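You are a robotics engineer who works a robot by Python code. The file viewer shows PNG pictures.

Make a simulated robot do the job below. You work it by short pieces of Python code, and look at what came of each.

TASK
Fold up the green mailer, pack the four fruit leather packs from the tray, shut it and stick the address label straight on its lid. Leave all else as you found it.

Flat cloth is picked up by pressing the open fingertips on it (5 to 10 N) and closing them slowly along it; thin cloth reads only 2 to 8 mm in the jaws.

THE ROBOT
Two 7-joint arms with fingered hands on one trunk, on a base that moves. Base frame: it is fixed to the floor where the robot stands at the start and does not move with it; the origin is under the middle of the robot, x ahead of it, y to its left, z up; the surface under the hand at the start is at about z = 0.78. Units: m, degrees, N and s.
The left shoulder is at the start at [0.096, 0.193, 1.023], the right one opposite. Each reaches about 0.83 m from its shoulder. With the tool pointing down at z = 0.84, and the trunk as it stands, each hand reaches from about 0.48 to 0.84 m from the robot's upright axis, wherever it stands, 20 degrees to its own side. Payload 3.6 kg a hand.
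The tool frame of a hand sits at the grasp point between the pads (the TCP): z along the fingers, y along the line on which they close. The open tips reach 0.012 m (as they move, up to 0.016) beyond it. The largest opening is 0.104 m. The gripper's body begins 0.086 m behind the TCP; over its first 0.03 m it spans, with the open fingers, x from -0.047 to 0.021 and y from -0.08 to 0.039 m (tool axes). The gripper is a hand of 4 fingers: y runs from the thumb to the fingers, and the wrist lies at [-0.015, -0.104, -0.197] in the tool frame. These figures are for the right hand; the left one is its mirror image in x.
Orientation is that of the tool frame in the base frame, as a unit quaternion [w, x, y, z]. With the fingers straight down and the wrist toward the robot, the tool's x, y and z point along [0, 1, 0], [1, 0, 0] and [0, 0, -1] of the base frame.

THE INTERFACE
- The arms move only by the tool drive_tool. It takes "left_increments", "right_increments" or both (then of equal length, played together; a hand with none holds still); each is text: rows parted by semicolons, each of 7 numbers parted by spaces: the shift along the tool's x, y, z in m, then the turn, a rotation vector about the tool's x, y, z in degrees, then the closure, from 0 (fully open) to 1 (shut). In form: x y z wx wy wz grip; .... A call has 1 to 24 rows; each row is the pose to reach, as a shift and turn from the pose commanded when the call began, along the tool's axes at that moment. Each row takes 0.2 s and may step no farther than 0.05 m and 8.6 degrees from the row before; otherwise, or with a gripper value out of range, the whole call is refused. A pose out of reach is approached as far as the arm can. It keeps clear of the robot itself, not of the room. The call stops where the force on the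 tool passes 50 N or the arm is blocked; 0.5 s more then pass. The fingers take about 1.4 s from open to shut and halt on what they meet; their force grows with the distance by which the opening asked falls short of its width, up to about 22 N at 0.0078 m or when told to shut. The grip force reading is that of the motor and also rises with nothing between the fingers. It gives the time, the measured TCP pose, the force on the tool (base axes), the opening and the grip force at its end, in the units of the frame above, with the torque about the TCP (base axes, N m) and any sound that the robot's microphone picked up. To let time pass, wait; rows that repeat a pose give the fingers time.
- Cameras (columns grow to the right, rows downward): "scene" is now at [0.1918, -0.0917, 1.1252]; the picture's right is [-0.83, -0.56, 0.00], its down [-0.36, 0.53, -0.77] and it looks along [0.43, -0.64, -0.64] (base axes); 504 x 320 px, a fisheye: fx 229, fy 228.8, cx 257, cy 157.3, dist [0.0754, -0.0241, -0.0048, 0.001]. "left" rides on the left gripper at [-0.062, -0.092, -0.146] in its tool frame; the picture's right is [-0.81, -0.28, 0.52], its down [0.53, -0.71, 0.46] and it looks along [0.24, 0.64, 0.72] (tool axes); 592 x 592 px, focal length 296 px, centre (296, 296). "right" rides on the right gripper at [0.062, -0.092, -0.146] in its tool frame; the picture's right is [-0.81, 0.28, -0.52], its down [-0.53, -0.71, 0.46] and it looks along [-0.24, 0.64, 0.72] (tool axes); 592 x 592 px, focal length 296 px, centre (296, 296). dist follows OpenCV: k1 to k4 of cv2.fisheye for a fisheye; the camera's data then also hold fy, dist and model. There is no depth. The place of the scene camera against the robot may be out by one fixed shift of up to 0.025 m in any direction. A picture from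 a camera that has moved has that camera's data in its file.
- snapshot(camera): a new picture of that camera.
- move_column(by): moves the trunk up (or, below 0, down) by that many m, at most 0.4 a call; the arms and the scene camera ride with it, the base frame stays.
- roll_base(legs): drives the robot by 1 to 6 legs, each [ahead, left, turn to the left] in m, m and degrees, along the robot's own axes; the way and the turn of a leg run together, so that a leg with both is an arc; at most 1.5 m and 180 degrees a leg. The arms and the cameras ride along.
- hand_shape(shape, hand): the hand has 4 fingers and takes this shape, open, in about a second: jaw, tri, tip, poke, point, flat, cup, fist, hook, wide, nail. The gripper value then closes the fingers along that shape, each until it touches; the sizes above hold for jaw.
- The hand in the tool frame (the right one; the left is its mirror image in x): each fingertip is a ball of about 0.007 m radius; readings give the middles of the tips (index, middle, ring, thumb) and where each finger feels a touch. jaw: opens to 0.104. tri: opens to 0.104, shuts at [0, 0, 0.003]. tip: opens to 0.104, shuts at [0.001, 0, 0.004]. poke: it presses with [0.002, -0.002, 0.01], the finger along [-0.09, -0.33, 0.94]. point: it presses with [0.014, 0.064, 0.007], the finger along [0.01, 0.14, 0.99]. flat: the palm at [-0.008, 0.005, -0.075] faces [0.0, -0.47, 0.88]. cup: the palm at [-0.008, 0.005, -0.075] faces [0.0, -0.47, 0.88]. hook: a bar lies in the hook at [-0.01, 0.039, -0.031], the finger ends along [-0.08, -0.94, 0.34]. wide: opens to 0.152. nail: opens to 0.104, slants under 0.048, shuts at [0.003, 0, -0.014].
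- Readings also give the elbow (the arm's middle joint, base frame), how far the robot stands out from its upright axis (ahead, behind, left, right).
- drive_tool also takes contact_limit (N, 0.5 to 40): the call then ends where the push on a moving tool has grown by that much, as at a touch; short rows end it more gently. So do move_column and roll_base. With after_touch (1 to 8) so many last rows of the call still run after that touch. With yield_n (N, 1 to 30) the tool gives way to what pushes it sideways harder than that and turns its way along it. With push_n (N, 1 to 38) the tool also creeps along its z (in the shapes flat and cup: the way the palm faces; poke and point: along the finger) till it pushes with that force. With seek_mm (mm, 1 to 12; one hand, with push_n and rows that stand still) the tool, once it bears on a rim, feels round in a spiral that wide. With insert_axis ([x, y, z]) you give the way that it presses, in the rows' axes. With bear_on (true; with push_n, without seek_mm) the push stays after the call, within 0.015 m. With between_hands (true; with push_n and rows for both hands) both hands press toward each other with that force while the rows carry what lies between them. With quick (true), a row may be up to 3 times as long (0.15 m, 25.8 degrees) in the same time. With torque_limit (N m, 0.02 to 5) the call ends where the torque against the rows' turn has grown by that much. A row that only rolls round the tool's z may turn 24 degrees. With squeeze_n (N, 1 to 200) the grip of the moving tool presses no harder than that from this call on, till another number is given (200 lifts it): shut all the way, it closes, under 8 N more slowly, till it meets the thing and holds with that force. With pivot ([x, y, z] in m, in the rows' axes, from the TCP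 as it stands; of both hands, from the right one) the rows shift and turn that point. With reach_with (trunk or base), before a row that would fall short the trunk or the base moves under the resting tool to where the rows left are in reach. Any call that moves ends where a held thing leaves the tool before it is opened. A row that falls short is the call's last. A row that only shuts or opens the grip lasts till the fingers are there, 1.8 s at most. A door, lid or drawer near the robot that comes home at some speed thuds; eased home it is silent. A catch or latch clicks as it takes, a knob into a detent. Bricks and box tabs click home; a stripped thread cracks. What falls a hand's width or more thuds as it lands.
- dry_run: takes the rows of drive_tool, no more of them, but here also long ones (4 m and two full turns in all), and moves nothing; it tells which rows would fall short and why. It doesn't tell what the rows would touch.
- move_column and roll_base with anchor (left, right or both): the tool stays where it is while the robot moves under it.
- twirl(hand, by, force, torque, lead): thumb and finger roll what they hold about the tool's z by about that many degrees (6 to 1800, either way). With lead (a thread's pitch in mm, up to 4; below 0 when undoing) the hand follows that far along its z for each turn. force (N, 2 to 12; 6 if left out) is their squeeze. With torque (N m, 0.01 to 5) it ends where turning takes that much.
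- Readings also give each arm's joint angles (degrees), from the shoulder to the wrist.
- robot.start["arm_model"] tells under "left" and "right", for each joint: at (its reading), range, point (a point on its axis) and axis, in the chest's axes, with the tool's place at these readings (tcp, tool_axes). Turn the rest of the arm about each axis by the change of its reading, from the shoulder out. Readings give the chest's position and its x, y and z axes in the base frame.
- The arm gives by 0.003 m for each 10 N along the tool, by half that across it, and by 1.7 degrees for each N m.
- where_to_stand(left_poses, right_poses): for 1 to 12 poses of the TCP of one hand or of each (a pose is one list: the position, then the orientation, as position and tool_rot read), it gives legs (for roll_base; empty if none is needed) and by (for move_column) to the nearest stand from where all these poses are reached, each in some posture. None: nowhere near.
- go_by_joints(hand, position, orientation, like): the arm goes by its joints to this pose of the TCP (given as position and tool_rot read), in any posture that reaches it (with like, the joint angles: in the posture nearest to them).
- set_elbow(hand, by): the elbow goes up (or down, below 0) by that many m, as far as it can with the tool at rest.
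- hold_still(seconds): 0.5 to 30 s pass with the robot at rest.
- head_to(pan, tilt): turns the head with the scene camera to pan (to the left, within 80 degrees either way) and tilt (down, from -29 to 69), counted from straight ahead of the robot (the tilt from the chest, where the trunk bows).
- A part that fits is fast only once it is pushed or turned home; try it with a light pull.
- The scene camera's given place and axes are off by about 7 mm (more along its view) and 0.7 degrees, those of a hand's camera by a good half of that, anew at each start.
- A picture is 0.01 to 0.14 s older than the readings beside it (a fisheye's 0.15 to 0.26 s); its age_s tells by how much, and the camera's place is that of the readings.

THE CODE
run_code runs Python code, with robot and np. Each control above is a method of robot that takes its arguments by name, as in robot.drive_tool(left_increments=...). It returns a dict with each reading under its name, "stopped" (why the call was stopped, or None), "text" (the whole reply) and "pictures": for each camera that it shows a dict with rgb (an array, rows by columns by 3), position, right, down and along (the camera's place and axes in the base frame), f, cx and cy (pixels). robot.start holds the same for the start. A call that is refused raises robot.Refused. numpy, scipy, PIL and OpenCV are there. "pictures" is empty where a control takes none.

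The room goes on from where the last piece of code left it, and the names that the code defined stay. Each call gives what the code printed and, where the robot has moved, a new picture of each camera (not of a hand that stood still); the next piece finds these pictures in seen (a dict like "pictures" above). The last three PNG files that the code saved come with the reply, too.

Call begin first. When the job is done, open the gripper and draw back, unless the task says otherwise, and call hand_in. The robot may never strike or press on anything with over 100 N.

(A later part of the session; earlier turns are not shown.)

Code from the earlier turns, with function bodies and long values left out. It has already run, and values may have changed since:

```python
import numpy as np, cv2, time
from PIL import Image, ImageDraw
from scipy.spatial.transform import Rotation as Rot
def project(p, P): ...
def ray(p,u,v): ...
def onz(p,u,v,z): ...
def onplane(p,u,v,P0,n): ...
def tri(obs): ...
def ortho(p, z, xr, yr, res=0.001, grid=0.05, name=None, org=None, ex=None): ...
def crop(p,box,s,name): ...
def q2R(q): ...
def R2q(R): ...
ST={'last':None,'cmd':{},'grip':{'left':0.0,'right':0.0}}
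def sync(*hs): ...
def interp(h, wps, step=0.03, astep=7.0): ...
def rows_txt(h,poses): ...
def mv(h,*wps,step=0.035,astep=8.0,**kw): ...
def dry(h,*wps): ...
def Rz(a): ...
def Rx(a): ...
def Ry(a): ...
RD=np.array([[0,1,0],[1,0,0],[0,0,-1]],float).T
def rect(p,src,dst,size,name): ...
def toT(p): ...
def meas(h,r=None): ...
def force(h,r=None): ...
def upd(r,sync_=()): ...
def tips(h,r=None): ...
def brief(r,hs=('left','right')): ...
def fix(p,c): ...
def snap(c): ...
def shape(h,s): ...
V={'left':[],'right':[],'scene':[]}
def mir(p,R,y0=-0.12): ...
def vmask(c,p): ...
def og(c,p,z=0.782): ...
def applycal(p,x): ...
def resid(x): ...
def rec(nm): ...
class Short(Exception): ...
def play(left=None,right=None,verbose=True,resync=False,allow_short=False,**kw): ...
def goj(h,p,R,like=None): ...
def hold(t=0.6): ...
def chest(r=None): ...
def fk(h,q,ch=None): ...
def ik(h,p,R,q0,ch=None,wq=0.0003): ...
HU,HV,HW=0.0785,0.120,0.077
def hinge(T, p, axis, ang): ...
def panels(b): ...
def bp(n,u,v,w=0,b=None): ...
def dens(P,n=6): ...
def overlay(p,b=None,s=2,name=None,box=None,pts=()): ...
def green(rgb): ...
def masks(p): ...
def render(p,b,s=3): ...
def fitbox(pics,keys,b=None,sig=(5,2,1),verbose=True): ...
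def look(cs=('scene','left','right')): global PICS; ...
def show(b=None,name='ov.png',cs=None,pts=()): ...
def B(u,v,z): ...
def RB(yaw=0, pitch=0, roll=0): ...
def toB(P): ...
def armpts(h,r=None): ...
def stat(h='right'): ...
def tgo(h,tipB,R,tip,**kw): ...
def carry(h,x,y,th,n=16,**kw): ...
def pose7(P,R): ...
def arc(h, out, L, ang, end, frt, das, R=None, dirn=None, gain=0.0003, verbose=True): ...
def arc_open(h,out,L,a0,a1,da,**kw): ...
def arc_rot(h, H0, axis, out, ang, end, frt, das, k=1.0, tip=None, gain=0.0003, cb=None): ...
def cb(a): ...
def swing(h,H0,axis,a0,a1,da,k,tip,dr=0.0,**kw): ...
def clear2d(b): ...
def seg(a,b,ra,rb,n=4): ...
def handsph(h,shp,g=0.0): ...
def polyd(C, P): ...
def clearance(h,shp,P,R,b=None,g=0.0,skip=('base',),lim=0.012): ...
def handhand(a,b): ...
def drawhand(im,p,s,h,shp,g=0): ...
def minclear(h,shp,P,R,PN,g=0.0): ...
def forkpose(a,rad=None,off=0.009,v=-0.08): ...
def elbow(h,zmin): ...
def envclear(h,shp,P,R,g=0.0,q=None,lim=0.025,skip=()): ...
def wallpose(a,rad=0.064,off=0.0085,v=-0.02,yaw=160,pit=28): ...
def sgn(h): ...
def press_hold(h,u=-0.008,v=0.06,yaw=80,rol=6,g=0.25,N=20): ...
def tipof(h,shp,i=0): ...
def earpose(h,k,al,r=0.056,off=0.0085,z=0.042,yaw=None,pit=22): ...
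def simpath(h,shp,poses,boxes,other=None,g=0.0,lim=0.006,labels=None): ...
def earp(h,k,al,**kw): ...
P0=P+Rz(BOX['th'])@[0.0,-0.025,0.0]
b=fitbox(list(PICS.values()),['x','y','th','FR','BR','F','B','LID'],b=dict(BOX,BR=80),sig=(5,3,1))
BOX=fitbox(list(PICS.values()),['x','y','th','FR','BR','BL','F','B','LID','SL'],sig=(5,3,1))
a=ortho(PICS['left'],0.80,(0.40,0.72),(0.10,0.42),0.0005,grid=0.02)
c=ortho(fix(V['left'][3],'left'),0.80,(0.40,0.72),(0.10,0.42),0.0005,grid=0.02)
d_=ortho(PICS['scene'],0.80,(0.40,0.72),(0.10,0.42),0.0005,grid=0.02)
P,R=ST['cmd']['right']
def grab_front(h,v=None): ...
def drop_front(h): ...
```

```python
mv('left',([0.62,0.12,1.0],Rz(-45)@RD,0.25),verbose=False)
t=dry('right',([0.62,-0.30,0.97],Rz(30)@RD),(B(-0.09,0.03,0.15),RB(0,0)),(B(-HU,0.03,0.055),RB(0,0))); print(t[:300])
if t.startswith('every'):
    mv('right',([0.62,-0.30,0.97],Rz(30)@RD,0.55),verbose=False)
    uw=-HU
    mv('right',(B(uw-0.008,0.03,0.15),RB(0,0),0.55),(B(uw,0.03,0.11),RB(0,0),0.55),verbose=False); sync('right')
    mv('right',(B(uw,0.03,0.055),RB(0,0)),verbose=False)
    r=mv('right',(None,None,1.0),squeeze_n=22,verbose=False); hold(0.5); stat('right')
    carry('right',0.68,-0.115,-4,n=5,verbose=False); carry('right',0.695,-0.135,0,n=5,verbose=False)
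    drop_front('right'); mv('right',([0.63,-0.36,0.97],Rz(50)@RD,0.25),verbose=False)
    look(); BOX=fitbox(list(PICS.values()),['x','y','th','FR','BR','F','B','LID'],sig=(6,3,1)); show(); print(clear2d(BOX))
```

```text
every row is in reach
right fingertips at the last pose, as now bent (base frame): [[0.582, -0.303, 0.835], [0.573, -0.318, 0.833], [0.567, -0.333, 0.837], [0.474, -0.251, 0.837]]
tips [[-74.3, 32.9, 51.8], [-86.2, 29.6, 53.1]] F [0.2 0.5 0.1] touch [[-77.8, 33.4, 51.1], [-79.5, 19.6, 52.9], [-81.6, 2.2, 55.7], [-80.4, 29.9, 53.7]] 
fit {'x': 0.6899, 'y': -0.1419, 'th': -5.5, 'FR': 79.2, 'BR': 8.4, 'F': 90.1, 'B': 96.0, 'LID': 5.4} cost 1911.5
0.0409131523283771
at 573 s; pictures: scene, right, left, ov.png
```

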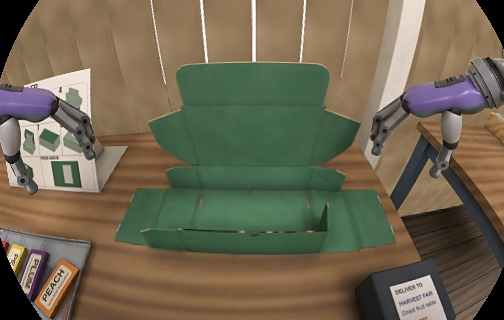

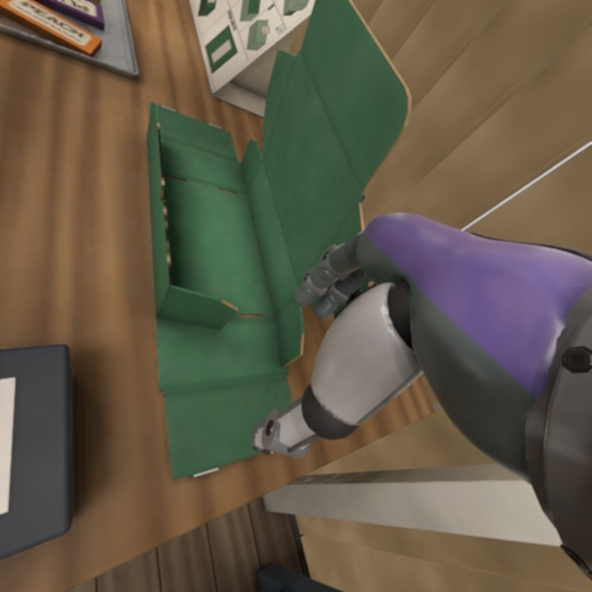

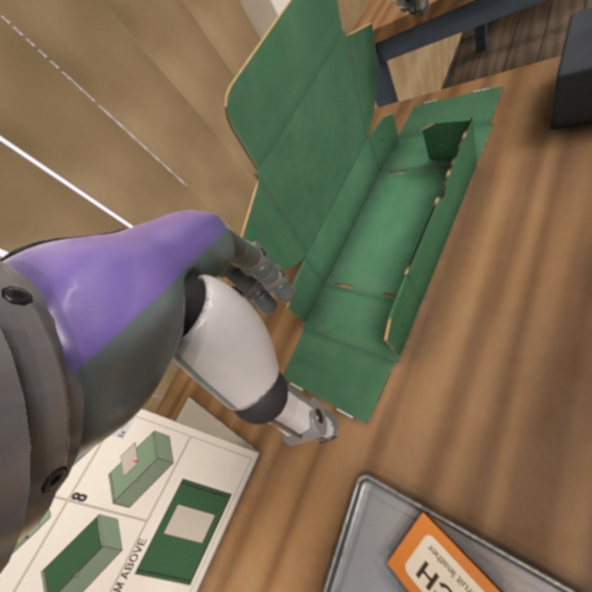

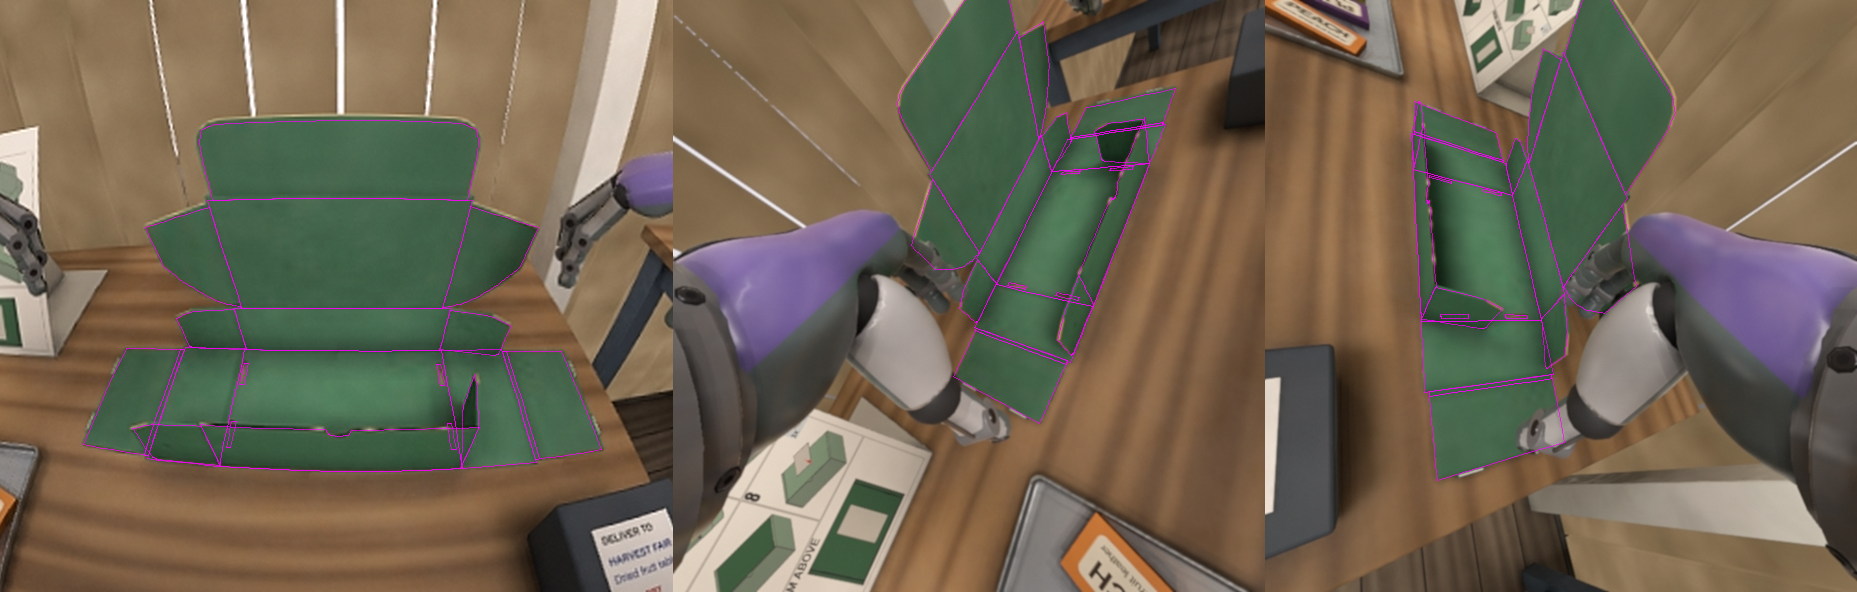

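```python
sync()
R=RB(-78,0)@Ry(2); g=0.25
for u in (0.005,0.015,0.022,0.028):
    print(u,clearance('left','jaw',B(u,0.055,0.012),R,dict(BOX,B=89,LID=5),g=g,lim=0.015))
P=B(0.0,0.055,0.012)
mv('left',(P+[-0.03,0,0.13],R,g),(P+[0,0,0.08],R,g),(P+[0,0,0.008],R,g),verbose=False); sync('left')
for u in (0.014,0.022):
    mv('left',(B(u,0.055,0.018),R),step=0.004,verbose=False)
    look(); b=fitbox(list(PICS.values()),['x','y','th','B','LID'],sig=(4,2,1)); stat('left')
show(b)
```

```text
0.005 {'SL': (15, [0, -46, 2])}
0.015 {'SL': (15, [0, -46, 2])}
0.022 {'B': (11, [29, 49, -32]), 'LID': (11, [28, 32, -78]), 'SL': (15, [0, -46, 2]), 'DL': (11, [15, -104, -197])}
0.028 {'B': (5, [29, 49, -32]), 'LID': (5, [28, 32, -78]), 'SL': (15, [0, -46, 2]), 'DL': (5, [15, -104, -197])}
fit {'x': 0.6911, 'y': -0.141, 'th': -5.3, 'B': 96.5, 'LID': 4.5} cost 1721.2
tips [[16.6, 9.3, 14.0], [3.0, 101.2, 15.9]] F [-0.8  0.7 -0.4] touch None 
fit {'x': 0.6922, 'y': -0.1417, 'th': -5.8, 'B': 95.2, 'LID': 6.1} cost 1580.4
tips [[23.7, 10.0, 15.0], [10.1, 102.0, 16.9]] F [ 0.1 -0.4 -0.2] touch None
at 577 s; pictures: scene, left, ov.png
```

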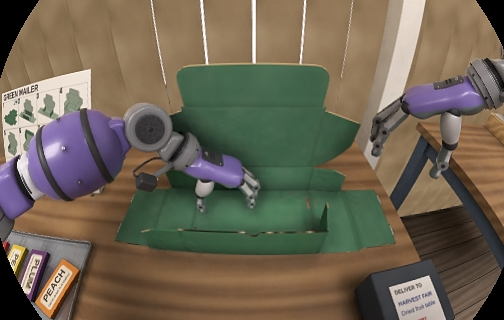

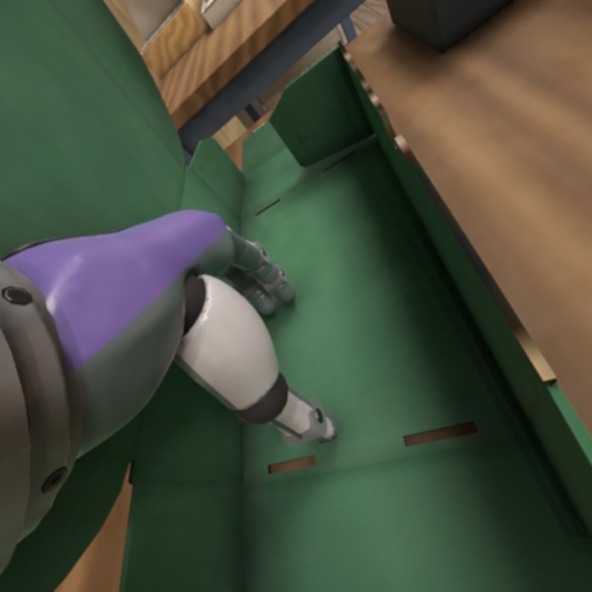

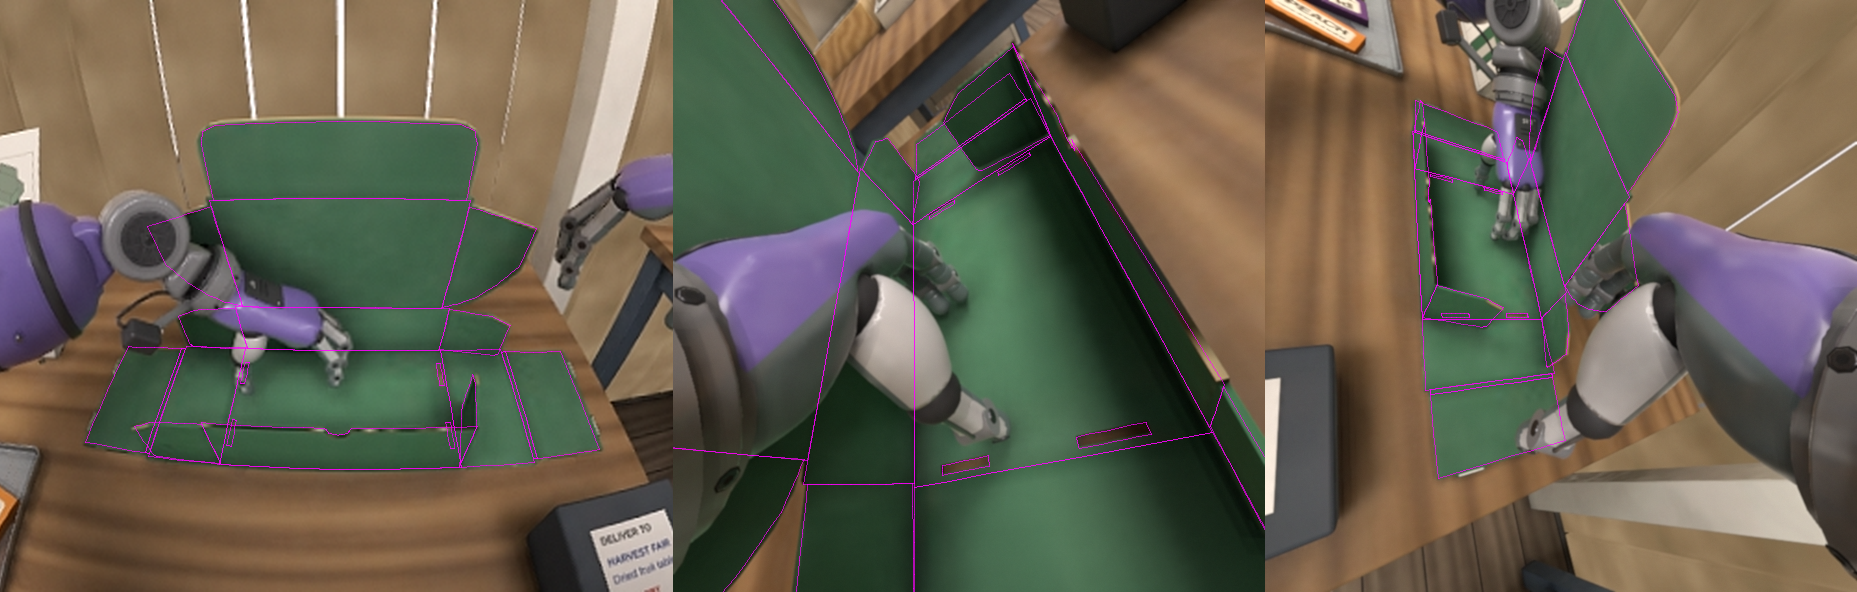

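```python
BOX=b; R=RB(-74,0)@Ry(1)
for u in (0.024,0.028,0.032,0.035,0.038):
    mv('left',(B(u,0.055,0.0165),R),step=0.004,verbose=False)
    look(); b=fitbox(list(PICS.values()),['x','y','th','B','LID'],b=b,sig=(4,2,1)); stat('left')
    if b['B']<90.5: break
P,R=ST['cmd']['left']; mv('left',*[(P,R)]*10,push_n=20,bear_on=True,verbose=False); stat('left')
look(); BOX=fitbox(list(PICS.values()),['x','y','th','B','LID','BR'],b=b,sig=(4,2,1)); show()
```

```text
fit {'x': 0.6931, 'y': -0.14, 'th': -5.4, 'B': 95.3, 'LID': 1.9} cost 1322.4
tips [[29.9, 10.4, 14.1], [10.1, 101.3, 15.3]] F [-0.9  0.4  0.5] touch [None, None, [73.1, 12.8, 62.3], None] 
fit {'x': 0.696, 'y': -0.1401, 'th': -5.8, 'B': 93.1, 'LID': 1.5} cost 1065.2
tips [[35.5, 8.5, 13.0], [15.7, 99.4, 14.0]] F [ 0.4 -0.5 -0.4] touch [None, None, [78.4, 10.8, 59.9], None] 
fit {'x': 0.6994, 'y': -0.1402, 'th': -5.9, 'B': 92.5, 'LID': 1.7} cost 1047.3
tips [[37.8, 10.6, 12.8], [18.0, 101.4, 14.0]] F [0.3 0.6 0.7] touch [None, None, [81.5, 11.8, 60.5], None] 
fit {'x': 0.7006, 'y': -0.141, 'th': -6.0, 'B': 92.7, 'LID': 1.5} cost 953.5
tips [[42.7, 10.1, 13.6], [22.9, 101.0, 14.6]] F [ 0.6  0.2 -0.2] touch [None, None, [85.3, 11.2, 62.4], None] 
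fit {'x': 0.705, 'y': -0.1412, 'th': -6.3, 'B': 90.6, 'LID': 3.8} cost 1144.8
tips [[45.0, 10.5, 13.3], [25.2, 101.4, 14.3]] F [-0.3  0.1  0.7] touch [None, None, [89.7, 12.2, 61.0], None] 
tips [[45.8, 6.8, 9.8], [25.6, 99.4, 9.7]] F [-2.9  1.7 19.6] touch [None, [57.8, 11.9, 2.8], None, [19.7, 104.2, 1.2]] 
fit {'x': 0.7044, 'y': -0.1403, 'th': -6.1, 'B': 91.9, 'LID': 1.5, 'BR': 6.8} cost 914.8
at 583 s; pictures: scene, left, ov.png
```

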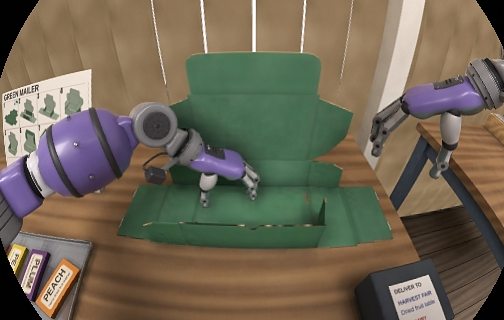

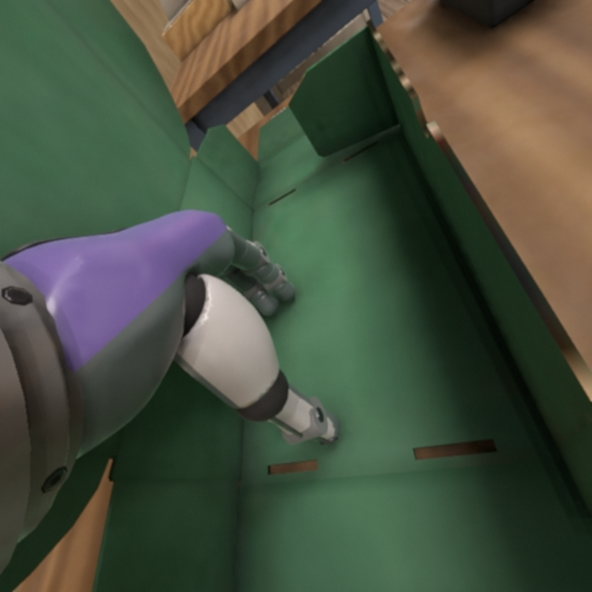

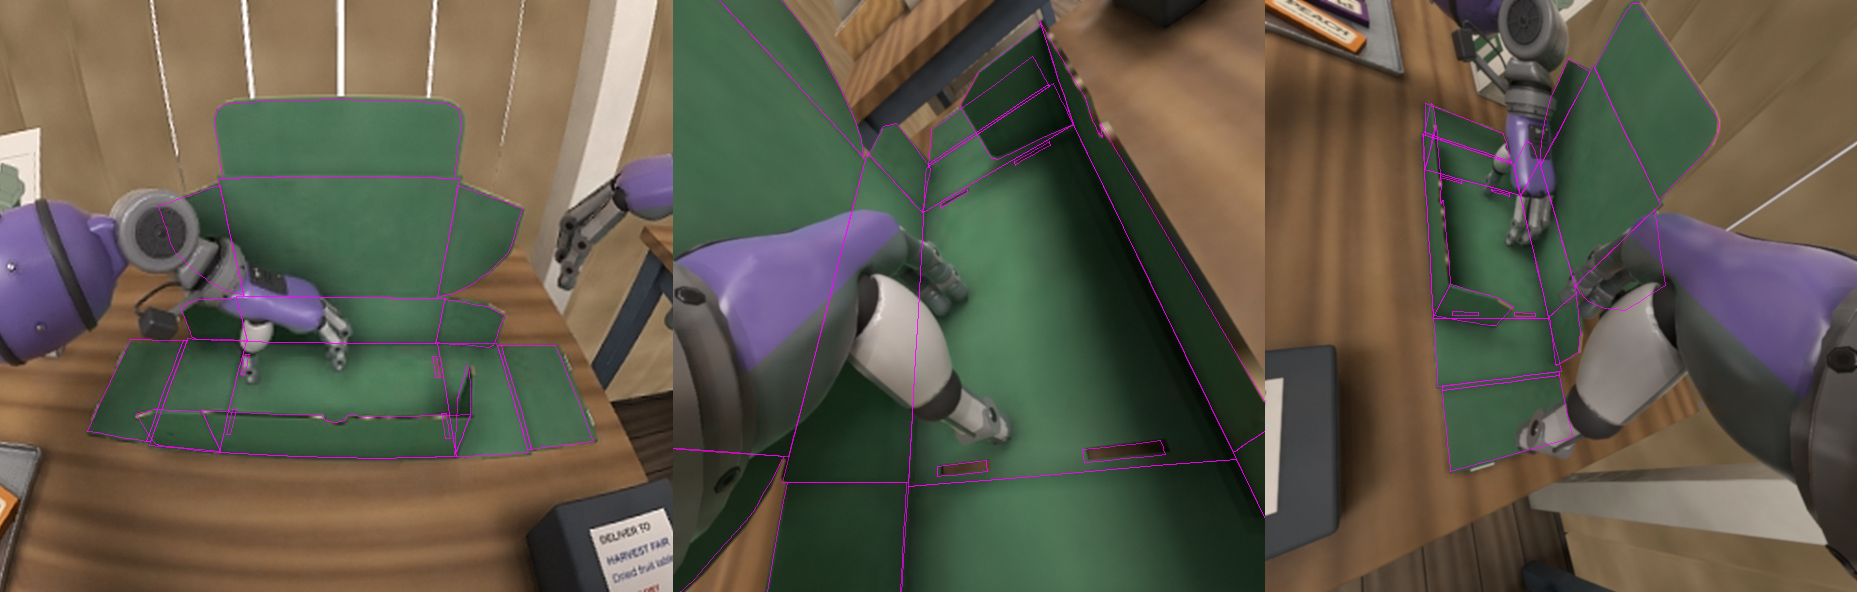

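```python
shape('right','point'); sync('right')
def earp(h,k,al):
    if k=='F': return earpose(h,k,al,yaw=62,pit=10,z=0.025)
    t=np.clip(al/90,0,1); return earpose(h,k,al,yaw=72-4*t,pit=8+8*t,r=0.060,z=0.020)
oth=('left','jaw')+meas('left')
als=(-6,0,25,50,90,117)
simpath('right','point',[earp('right','B',a) for a in als],[dict(BOX,BR=max(a,0)) for a in als],oth,labels=als)
def fold_ear(h,k,a0,stops,fmax=5):
    cur=a0
    for a1 in stops:
        play(**{h:[earp(h,k,a)+(0,) for a in np.linspace(cur,a1,int(abs(a1-cur)/5)+2)[1:]]},verbose=False); print(a1,end=' '); stat(h); cur=a1
        if np.linalg.norm(force(h))>fmax: print('JAM'); return cur,False
    return cur,True
P,R=earp('right','B',-6); P0=P+Rz(BOX['th'])@[0.0,-0.03,0.0]
t=dry('right',(P0+[-0.02,-0.02,0.06],R),(P0,R),(P,R)); print(t[:150])
if t.startswith('every'):
    mv('right',(P0+[-0.02,-0.02,0.06],R),(P0,R),verbose=False); mv('right',(P,R),step=0.01,verbose=False); stat()
    cur,ok=fold_ear('right','B',-6,(12,22,35,55,80,100,117))
look(); show(dict(BOX,BR=cur))
```

```text
-6 [110, 60, -88, 77, 127, -53, -67] 0.0 {} {'table': (13, 24)} 0.164
0 [110, 61, -88, 79, 127, -53, -66] 0.0 {'BR': (2, [11, 58, -32])} {'table': (13, 24)} 0.163
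25 [108, 67, -88, 88, 127, -48, -65] 0.0 {'BR': (2, [14, 61, 0])} {'table': (13, 24)} 0.156
50 [106, 71, -88, 95, 127, -42, -63] 0.0 {'BR': (2, [14, 61, 0])} {'table': (13, 24)} 0.142
90 [104, 72, -90, 104, 124, -32, -58] 0.0 {'BR': (1, [14, 61, 0])} {'table': (13, 24)} 0.107
117 [106, 69, -93, 105, 119, -29, -51] 0.0 {'FR': (3, [17, 31, -27]), 'BR': (1, [14, 61, 0])} {'table': (13, 24)} 0.079
every row is in reach
right fingertips at the last pose, as now bent (base frame): [[0.598, -0.6, 0.799], [0.556, -0.67, 0.843], [0.565, -0.683, 0.847
tips [[96.7, -175.9, 18.4], [81.1, -208.7, 40.5]] F [ 0.   0.  -0.5] touch None 
12 tips [[77.3, -178.0, 19.9], [61.4, -211.1, 41.3]] F [ 0.5 -0.3 -0.7] touch None 
22 tips [[66.0, -176.9, 17.2], [51.1, -210.7, 38.5]] F [ 0.4 -0.7  0.1] touch [[55.3, -188.2, 55.2], None, None, None] 
35 tips [[53.4, -170.9, 19.9], [37.9, -204.9, 40.4]] F [ 1.  -0.5  1.1] touch [[45.7, -173.2, 36.8], None, None, None] 
55 tips [[37.0, -160.6, 19.0], [20.5, -193.3, 38.2]] F [ 1.3 -1.8  1.6] touch [[34.7, -152.0, 14.6], None, None, None] 
80 tips [[23.1, -136.9, 19.1], [5.1, -171.1, 37.0]] F [ 0.9 -0.1 -0.4] touch [[20.3, -128.5, 15.4], None, None, None] 
100 tips [[20.5, -117.2, 17.5], [3.5, -149.6, 35.4]] F [-0.  -0.6 -0.7] touch [[18.8, -107.8, 13.7], None, None, None] 
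117 tips [[24.0, -100.7, 19.8], [5.6, -134.0, 37.2]] F [-0.1 -1.   0.5] touch [[29.8, -94.6, 16.8], None, None, None]
at 598 s; pictures: scene, right, left, ov.png
```

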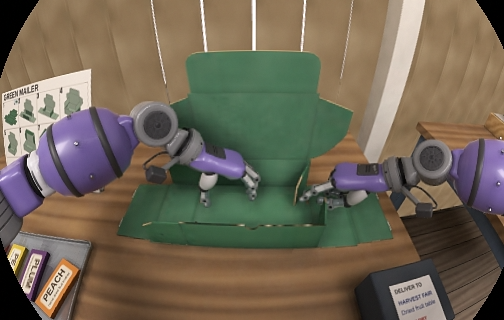

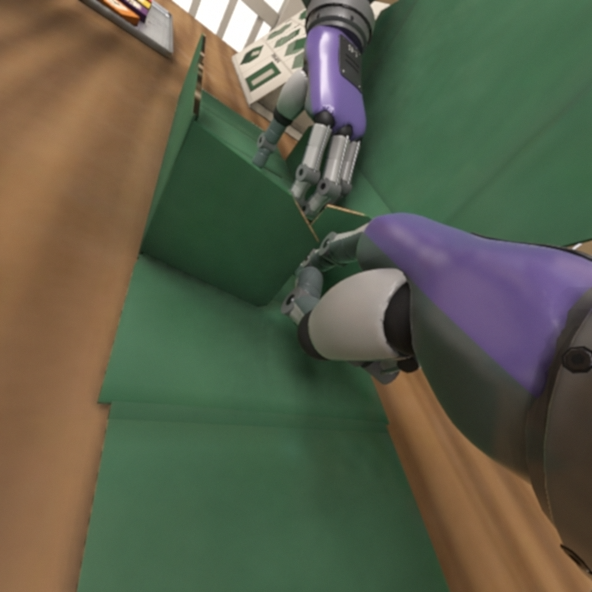

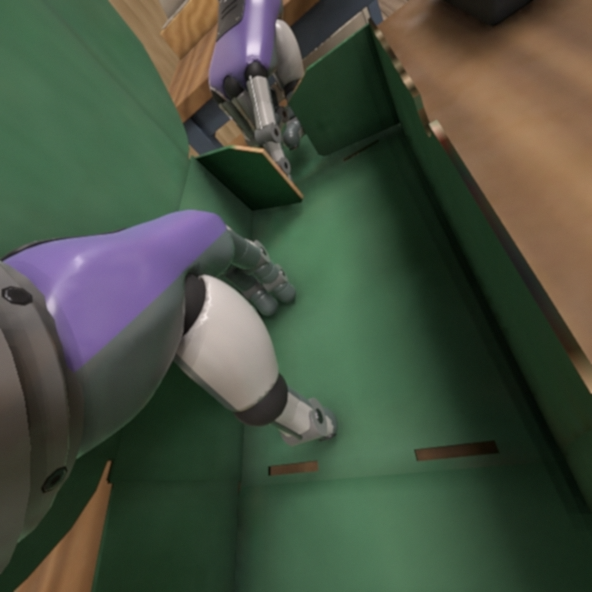

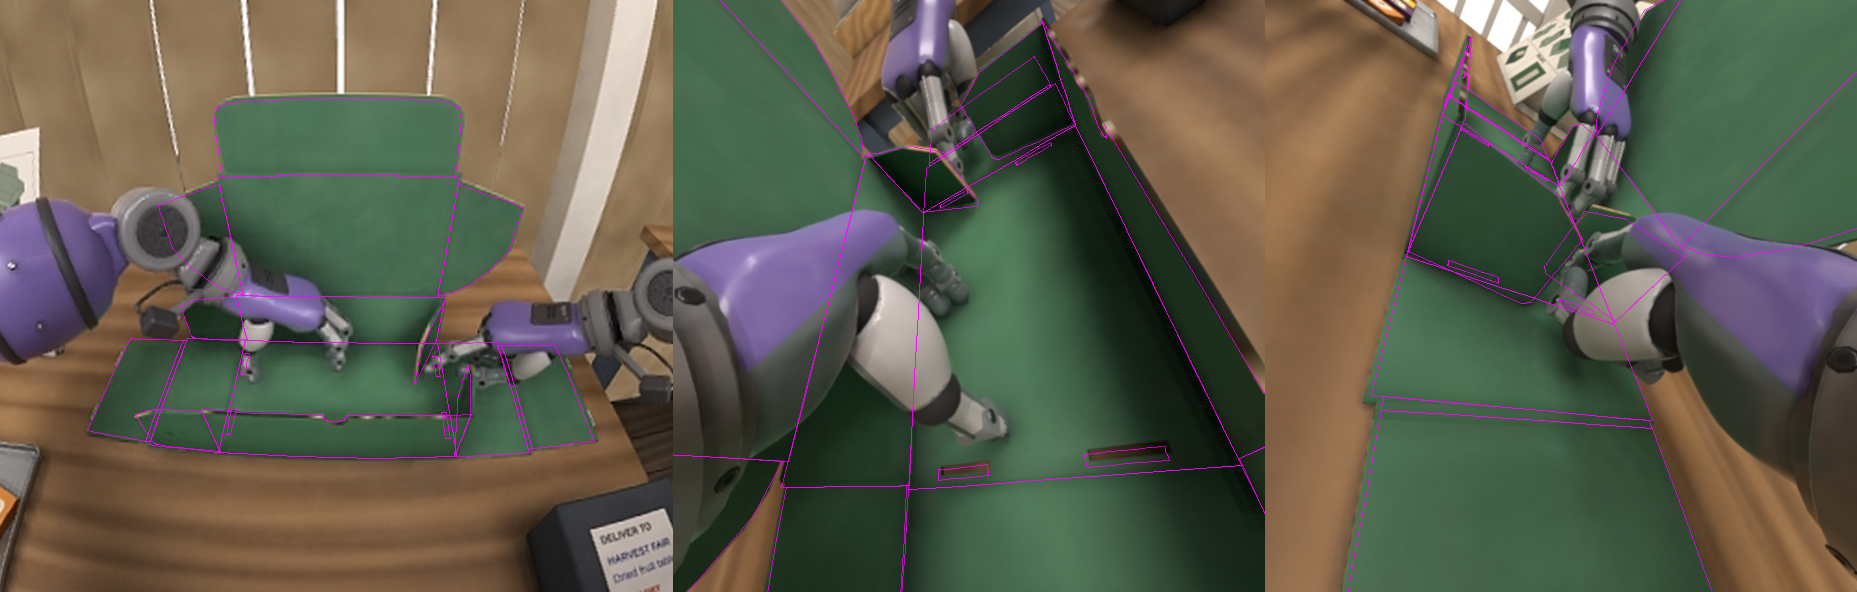

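```python
play(right=[earp('right','B',a)+(0,) for a in np.linspace(117,60,8)[1:]],verbose=False)
P,R=ST['cmd']['right']; mv('right',(P+[-0.01,-0.05,0.01],R),(P+[-0.04,-0.08,0.07],R),verbose=False)
shape('right','nail'); mv('right',(None,None,0.5),verbose=False); sync()
P,R=ST['cmd']['left']; RL=RB(-88,0)@Ry(2)
mv('left',(P+[-0.003,0,0.012],R),(B(0.008,0.055,0.022),RL),step=0.008,verbose=False); sync('left')
mv('left',(B(0.008,0.055,0.016),RL),verbose=False)
P,R=ST['cmd']['left']; mv('left',*[(P,R)]*8,push_n=20,bear_on=True,verbose=False); stat('left')
look(); BOX=fitbox(list(PICS.values()),['x','y','th','B','LID','BR','FR','F'],b=dict(BOX,BR=85),sig=(4,2,1)); show()
print(clearance('left','jaw',*meas('left'),g=0.25,lim=0.03))
```

```text
t=604.6 stopped=stopped in row 4 (left hand): the held thing left the tool; the commanded pose is now the measured one
 left: p=[ 0.7293 -0.0906  0.7949] F=[0.5 0.4 0.3] gap=0.0778 gf=0.0 q=[107, 36, -80, 92, 95, -57, -34]
 left_touch: [None, [0.0072, 0.0477, 0.0125], None, None]
 stopped in row 4 (left hand): the held thing left the tool; the commanded pose is now the measured one
  left err mm [11.1 -4.2 -7.1] deg 12.4
Traceback (most recent call last):
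  File "code86", line 6, in <module>
    mv('left',(P+[-0.003,0,0.012],R),(B(0.008,0.055,0.022),RL),step=0.008,verbose=False); sync('left')
    ~~^^^^^^^^^^^^^^^^^^^^^^^^^^^^^^^^^^^^^^^^^^^^^^^^^^^^^^^^^^^^^^^^^^^^^^^^^^^^^^^^^^
Short: stopped in row 4 (left hand): the held thing left the tool; the commanded pose is now the measured one
at 605 s; pictures: scene, right, left
```

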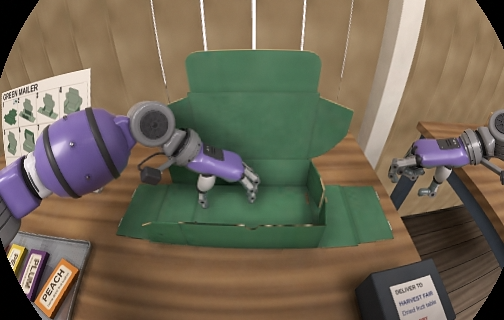

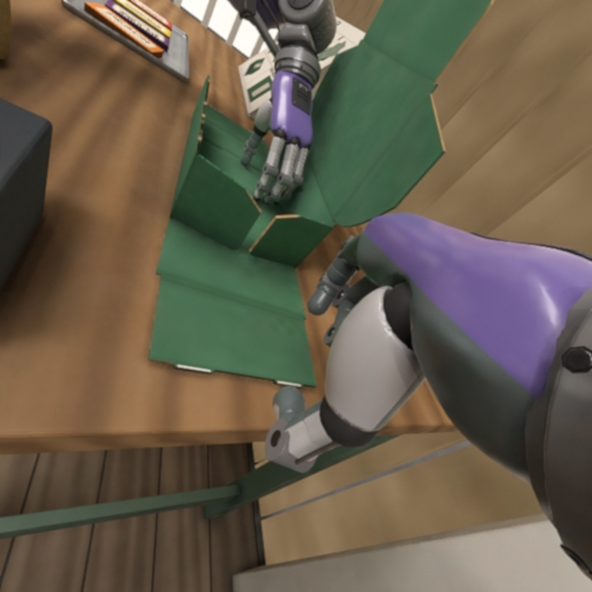

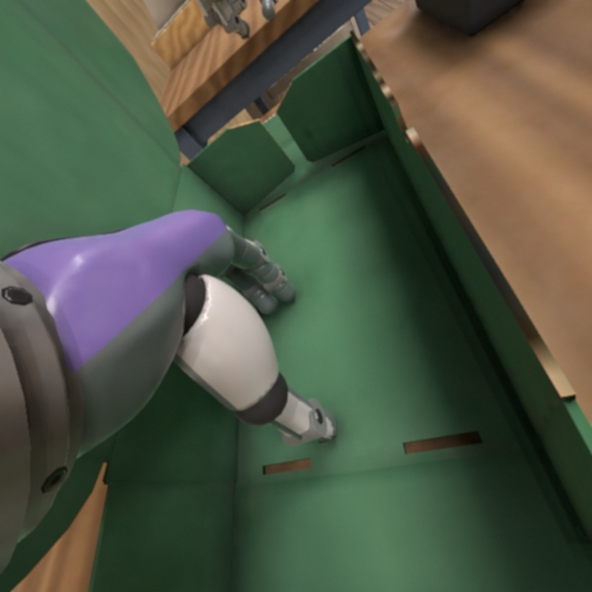

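```python
sync('left')
mv('left',(B(0.010,0.055,0.022),RL),step=0.008,verbose=False)
mv('left',(B(0.010,0.055,0.016),RL),verbose=False)
P,R=ST['cmd']['left']; mv('left',*[(P,R)]*8,push_n=20,bear_on=True,verbose=False); stat('left')
look(); BOX=fitbox(list(PICS.values()),['x','y','th','B','LID','BR','FR','F'],b=dict(BOX,BR=85),sig=(4,2,1)); show()
print(clearance('left','jaw',*meas('left'),g=0.25,lim=0.03))
```

```text
tips [[5.7, 8.6, 8.0], [9.1, 101.5, 10.4]] F [-1.9  3.  20.9] touch [[2.3, 3.7, 3.3], [19.4, 8.1, 2.8], None, [5.8, 106.7, 1.9]] 
fit {'x': 0.7011, 'y': -0.1416, 'th': -5.6, 'B': 89.5, 'LID': 3.5, 'BR': 76.4, 'FR': 74.0, 'F': 91.4} cost 1756.1
{'B': (27, [29, 49, -32]), 'LID': (19, [28, -35, -118]), 'TK': (28, [15, -104, -197]), 'SL': (14, [0, -46, 2]), 'DL': (2, [15, -104, -197])}
at 608 s; pictures: scene, left, ov.png
```

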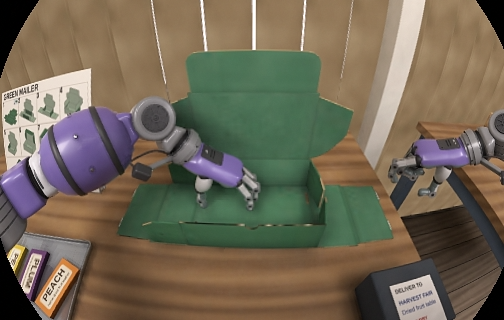

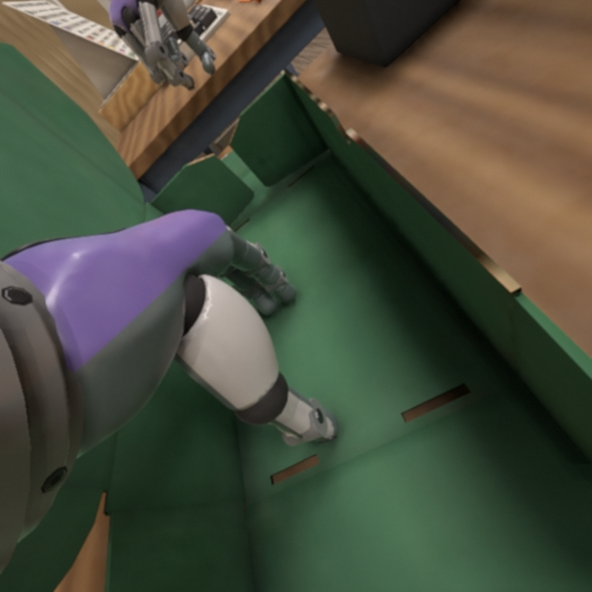

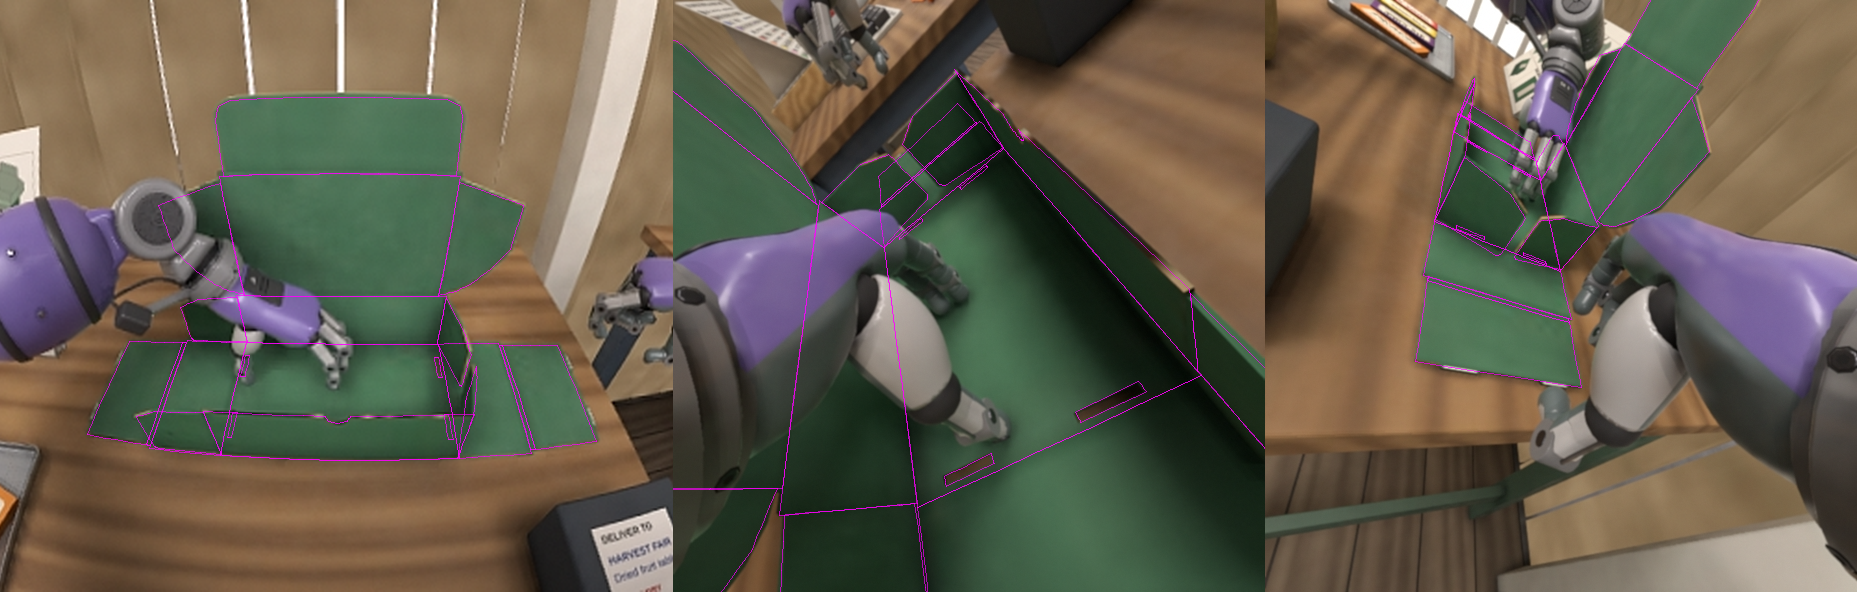

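```python
shape('right','point'); sync('right')
def earp(h,k,al):
    t=np.clip(al/90,0,1)
    if k=='F': return earpose(h,k,al,yaw=62+26*t,pit=10+6*t,r=0.060,z=0.022)
    return earpose(h,k,al,yaw=72+2*t,pit=8+8*t,r=0.060,z=0.020)
oth=('left','jaw')+meas('left')
for k in 'BF':
    als=(60,100,128)
    simpath('right','point',[earp('right',k,a) for a in als],[dict(BOX,**{k+'R':max(a,75)}) for a in als],oth,labels=als)
for k in 'BF':
    P,R=earp('right',k,58); mv('right',(P+[0,-0.03,0.015],R),(P,R),verbose=False)
    cur,ok=fold_ear('right',k,58,(95,115,128)); hold(1.0)
    play(right=[earp('right',k,a)+(0,) for a in np.linspace(cur,58,8)[1:]],verbose=False)
    mv('right',(P+[0,-0.03,0.015],R),verbose=False)
P,R=ST['cmd']['right']; mv('right',(P+[0.0,-0.06,0.06],R),verbose=False)
shape('right','nail'); mv('right',(None,None,0.5),verbose=False)
look(); BOX=fitbox(list(PICS.values()),['x','y','th','B','LID','BR','FR','F'],b=dict(BOX,BR=88,FR=88),sig=(4,2,1)); show()
```

```text
60 [111, 70, -96, 94, 133, -43, -70] 0.0 {} {'table': (13, 24)} 0.139
100 [110, 69, -96, 100, 133, -37, -68] 0.0 {'BR': (2, [14, 61, 0])} {'table': (13, 24)} 0.1
128 [112, 65, -98, 99, 130, -34, -64] 0.0 {'BR': (2, [14, 61, 0])} {'table': (13, 24)} 0.072
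60 [111, 77, -97, 104, 134, -44, -75] 0.0 {} {} 0.145
100 [110, 66, -95, 95, 138, -50, -81] 0.0 {'FR': (1, [14, 61, 0])} {} 0.103
128 [111, 65, -96, 99, 135, -45, -76] 0.0 {'FR': (1, [14, 61, 0]), 'BR': (-5, [-29, 32, -43])} {} 0.079
95 tips [[18.7, -120.3, 21.8], [3.9, -154.7, 39.5]] F [ 0.2 -0.8 -0.4] touch [[15.9, -110.9, 17.9], None, None, None] 
115 tips [[21.6, -99.8, 21.0], [6.8, -134.2, 38.7]] F [-0.2 -0.5 -0.3] touch [[27.0, -94.2, 17.4], None, None, None] 
128 tips [[28.1, -87.7, 21.6], [13.4, -122.1, 39.3]] F [ 0.5 -1.1  0.2] touch [[33.0, -80.7, 19.6], None, None, None] 
95 tips [[-18.0, -120.8, 24.8], [-23.3, -159.2, 41.5]] F [-0.6 -0.6 -0.2] touch [[-21.3, -114.6, 20.7], None, None, None] 
115 tips [[-19.8, -98.6, 24.3], [-25.6, -136.5, 41.4]] F [ 0.2 -0.1 -0.7] touch [[-24.0, -91.5, 19.8], None, None, None] 
128 tips [[-24.5, -87.3, 23.9], [-30.8, -124.3, 40.9]] F [ 0.1 -0.4  0.5] touch [[-29.1, -79.2, 19.3], None, None, None] 
fit {'x': 0.7017, 'y': -0.1413, 'th': -5.6, 'B': 90.8, 'LID': 2.8, 'BR': 93.1, 'FR': 94.7, 'F': 90.0} cost 2331.7
at 632 s; pictures: scene, right, left, ov.png
```

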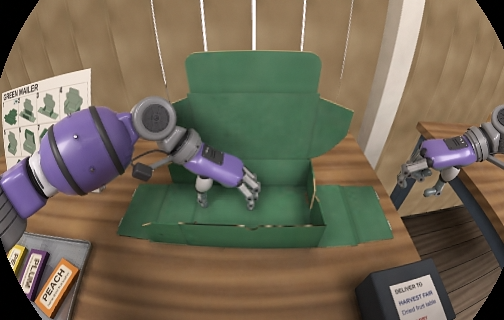

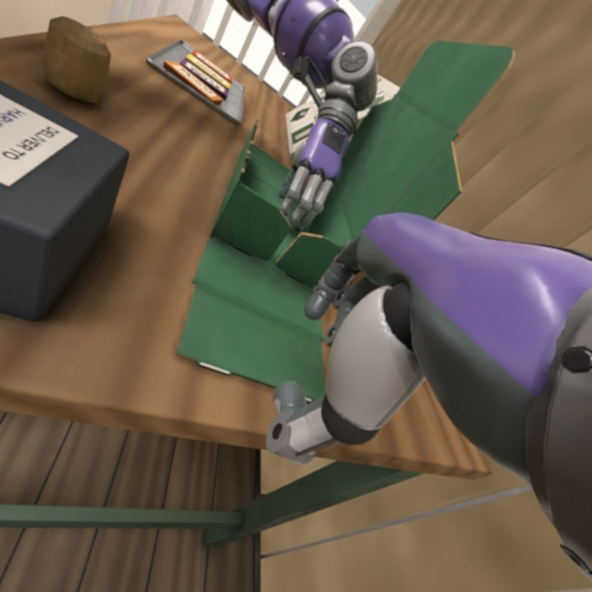

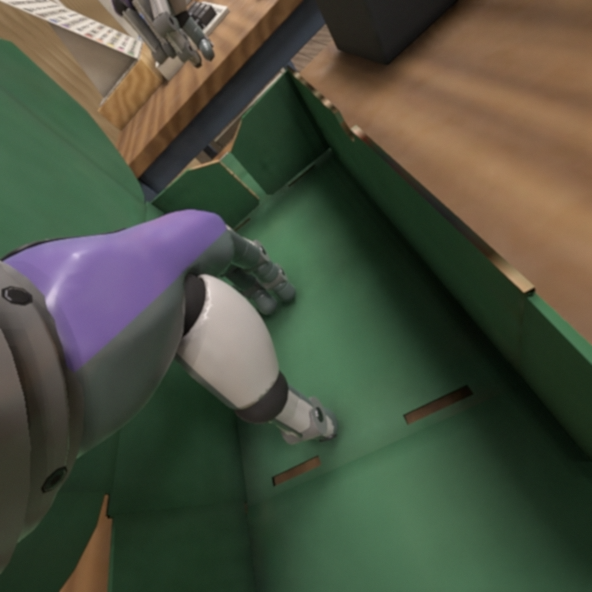

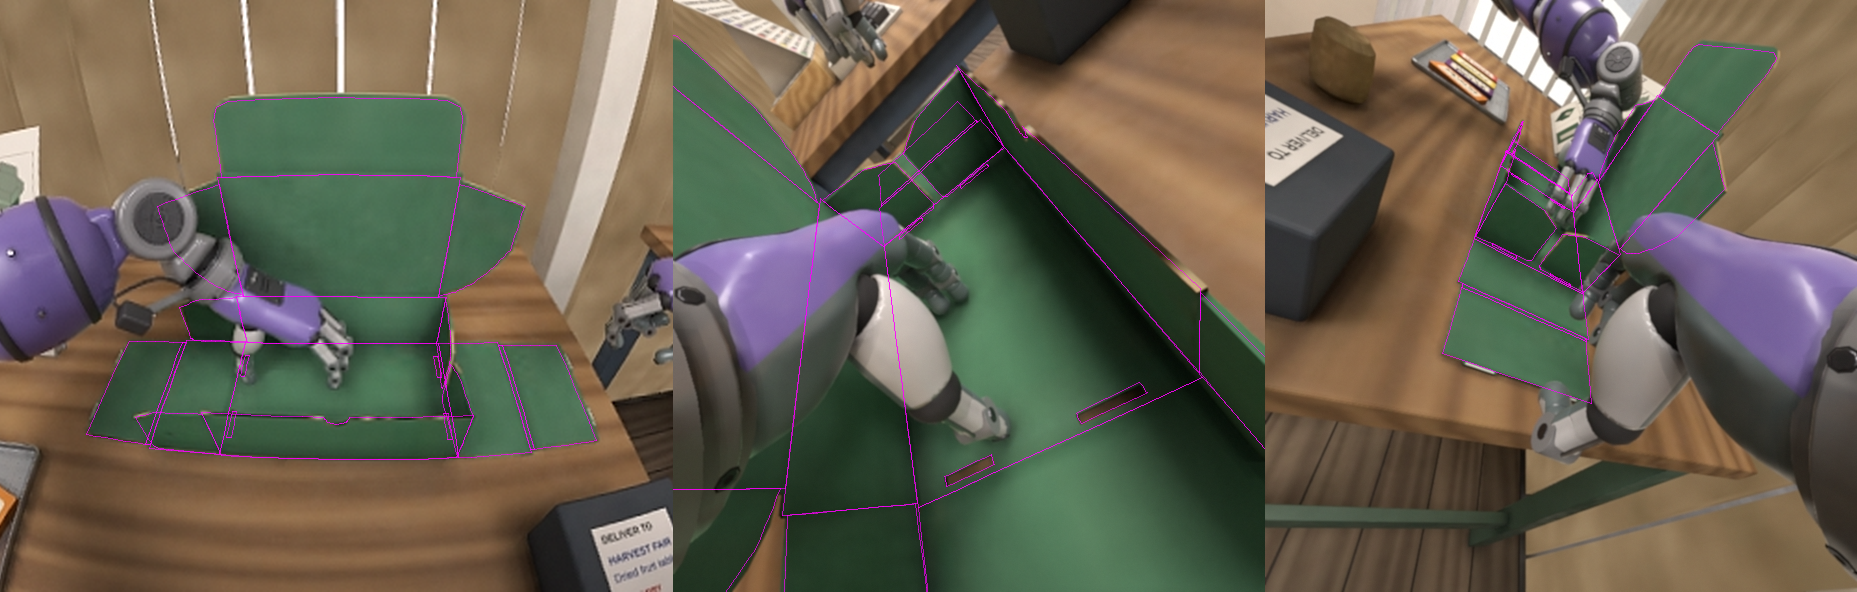

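```python
sync('left'); P,R=ST['cmd']['left']; ax=Rz(BOX['th'])[:,1]
poses=[(P,Rot.from_rotvec(ax*np.radians(a)).as_matrix()@R,ST['grip']['left']) for a in (0,1,2,3,4,4.5,4.5,4.5)]
try: play(left=poses,push_n=20,bear_on=True,verbose=False)
except Short as e: print(e)
stat('left')
look(); BOX=fitbox(list(PICS.values()),['x','y','th','B','LID','DL','BR'],sig=(4,2,1))
sync('right'); TH=np.array([-0.0004,-0.034,-0.0121])
def nail_edge(h,u=-0.003,v0=0.279,F=6.0,pit=12):
    s=sgn(h); R=RB(-s*90,pit); th=TH*[-s,1,1]; out=Rz(BOX['th'])@[0,s,0]
    mv(h,(B(u,s*(v0+0.014),0.045)-R@th,R),verbose=False); print(envclear(h,'nail',*meas(h),q=ST['last'][h+'_joint angles']),np.round(ST['last'][h+'_joint angles'])); sync(h)
    mv(h,(B(u,s*(v0+0.013),0.011)-R@th,R),step=0.01,verbose=False)
    P,R=ST['cmd'][h]; mv(h,*[(P,R)]*8,push_n=2,verbose=False); stat(h)
    P,R=ST['cmd'][h]
    for i in range(12):
        P=P-out*0.0015; mv(h,(P,R),verbose=False)
        if force(h)@out>F-1.5: break
    stat(h); return out
out=nail_edge('right')
```

```text
tips [[10.2, 10.1, 11.6], [13.9, 103.5, 10.4]] F [ 0.3  1.1 19.6] touch [None, [31.0, 9.1, 2.9], None, [11.8, 108.1, 2.7]] 
fit {'x': 0.7026, 'y': -0.1426, 'th': -5.9, 'B': 89.3, 'LID': 5.2, 'DL': 10.5, 'BR': 93.7} cost 2163.5
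{} [112.  72. -91.  90. 136. -65. -83.]
tips [[-4.4, -227.2, 21.2], [-5.0, -292.5, 8.3]] F [-0.7 -0.   1.8] touch [None, None, None, [-4.0, -291.7, 0.7]] 
tips [[-4.4, -216.6, 21.5], [-6.1, -282.9, 8.0]] F [ 0.2 -6.   4.4] touch [None, None, None, [-5.0, -277.4, 0.9]]
at 644 s; pictures: scene, right, left
```

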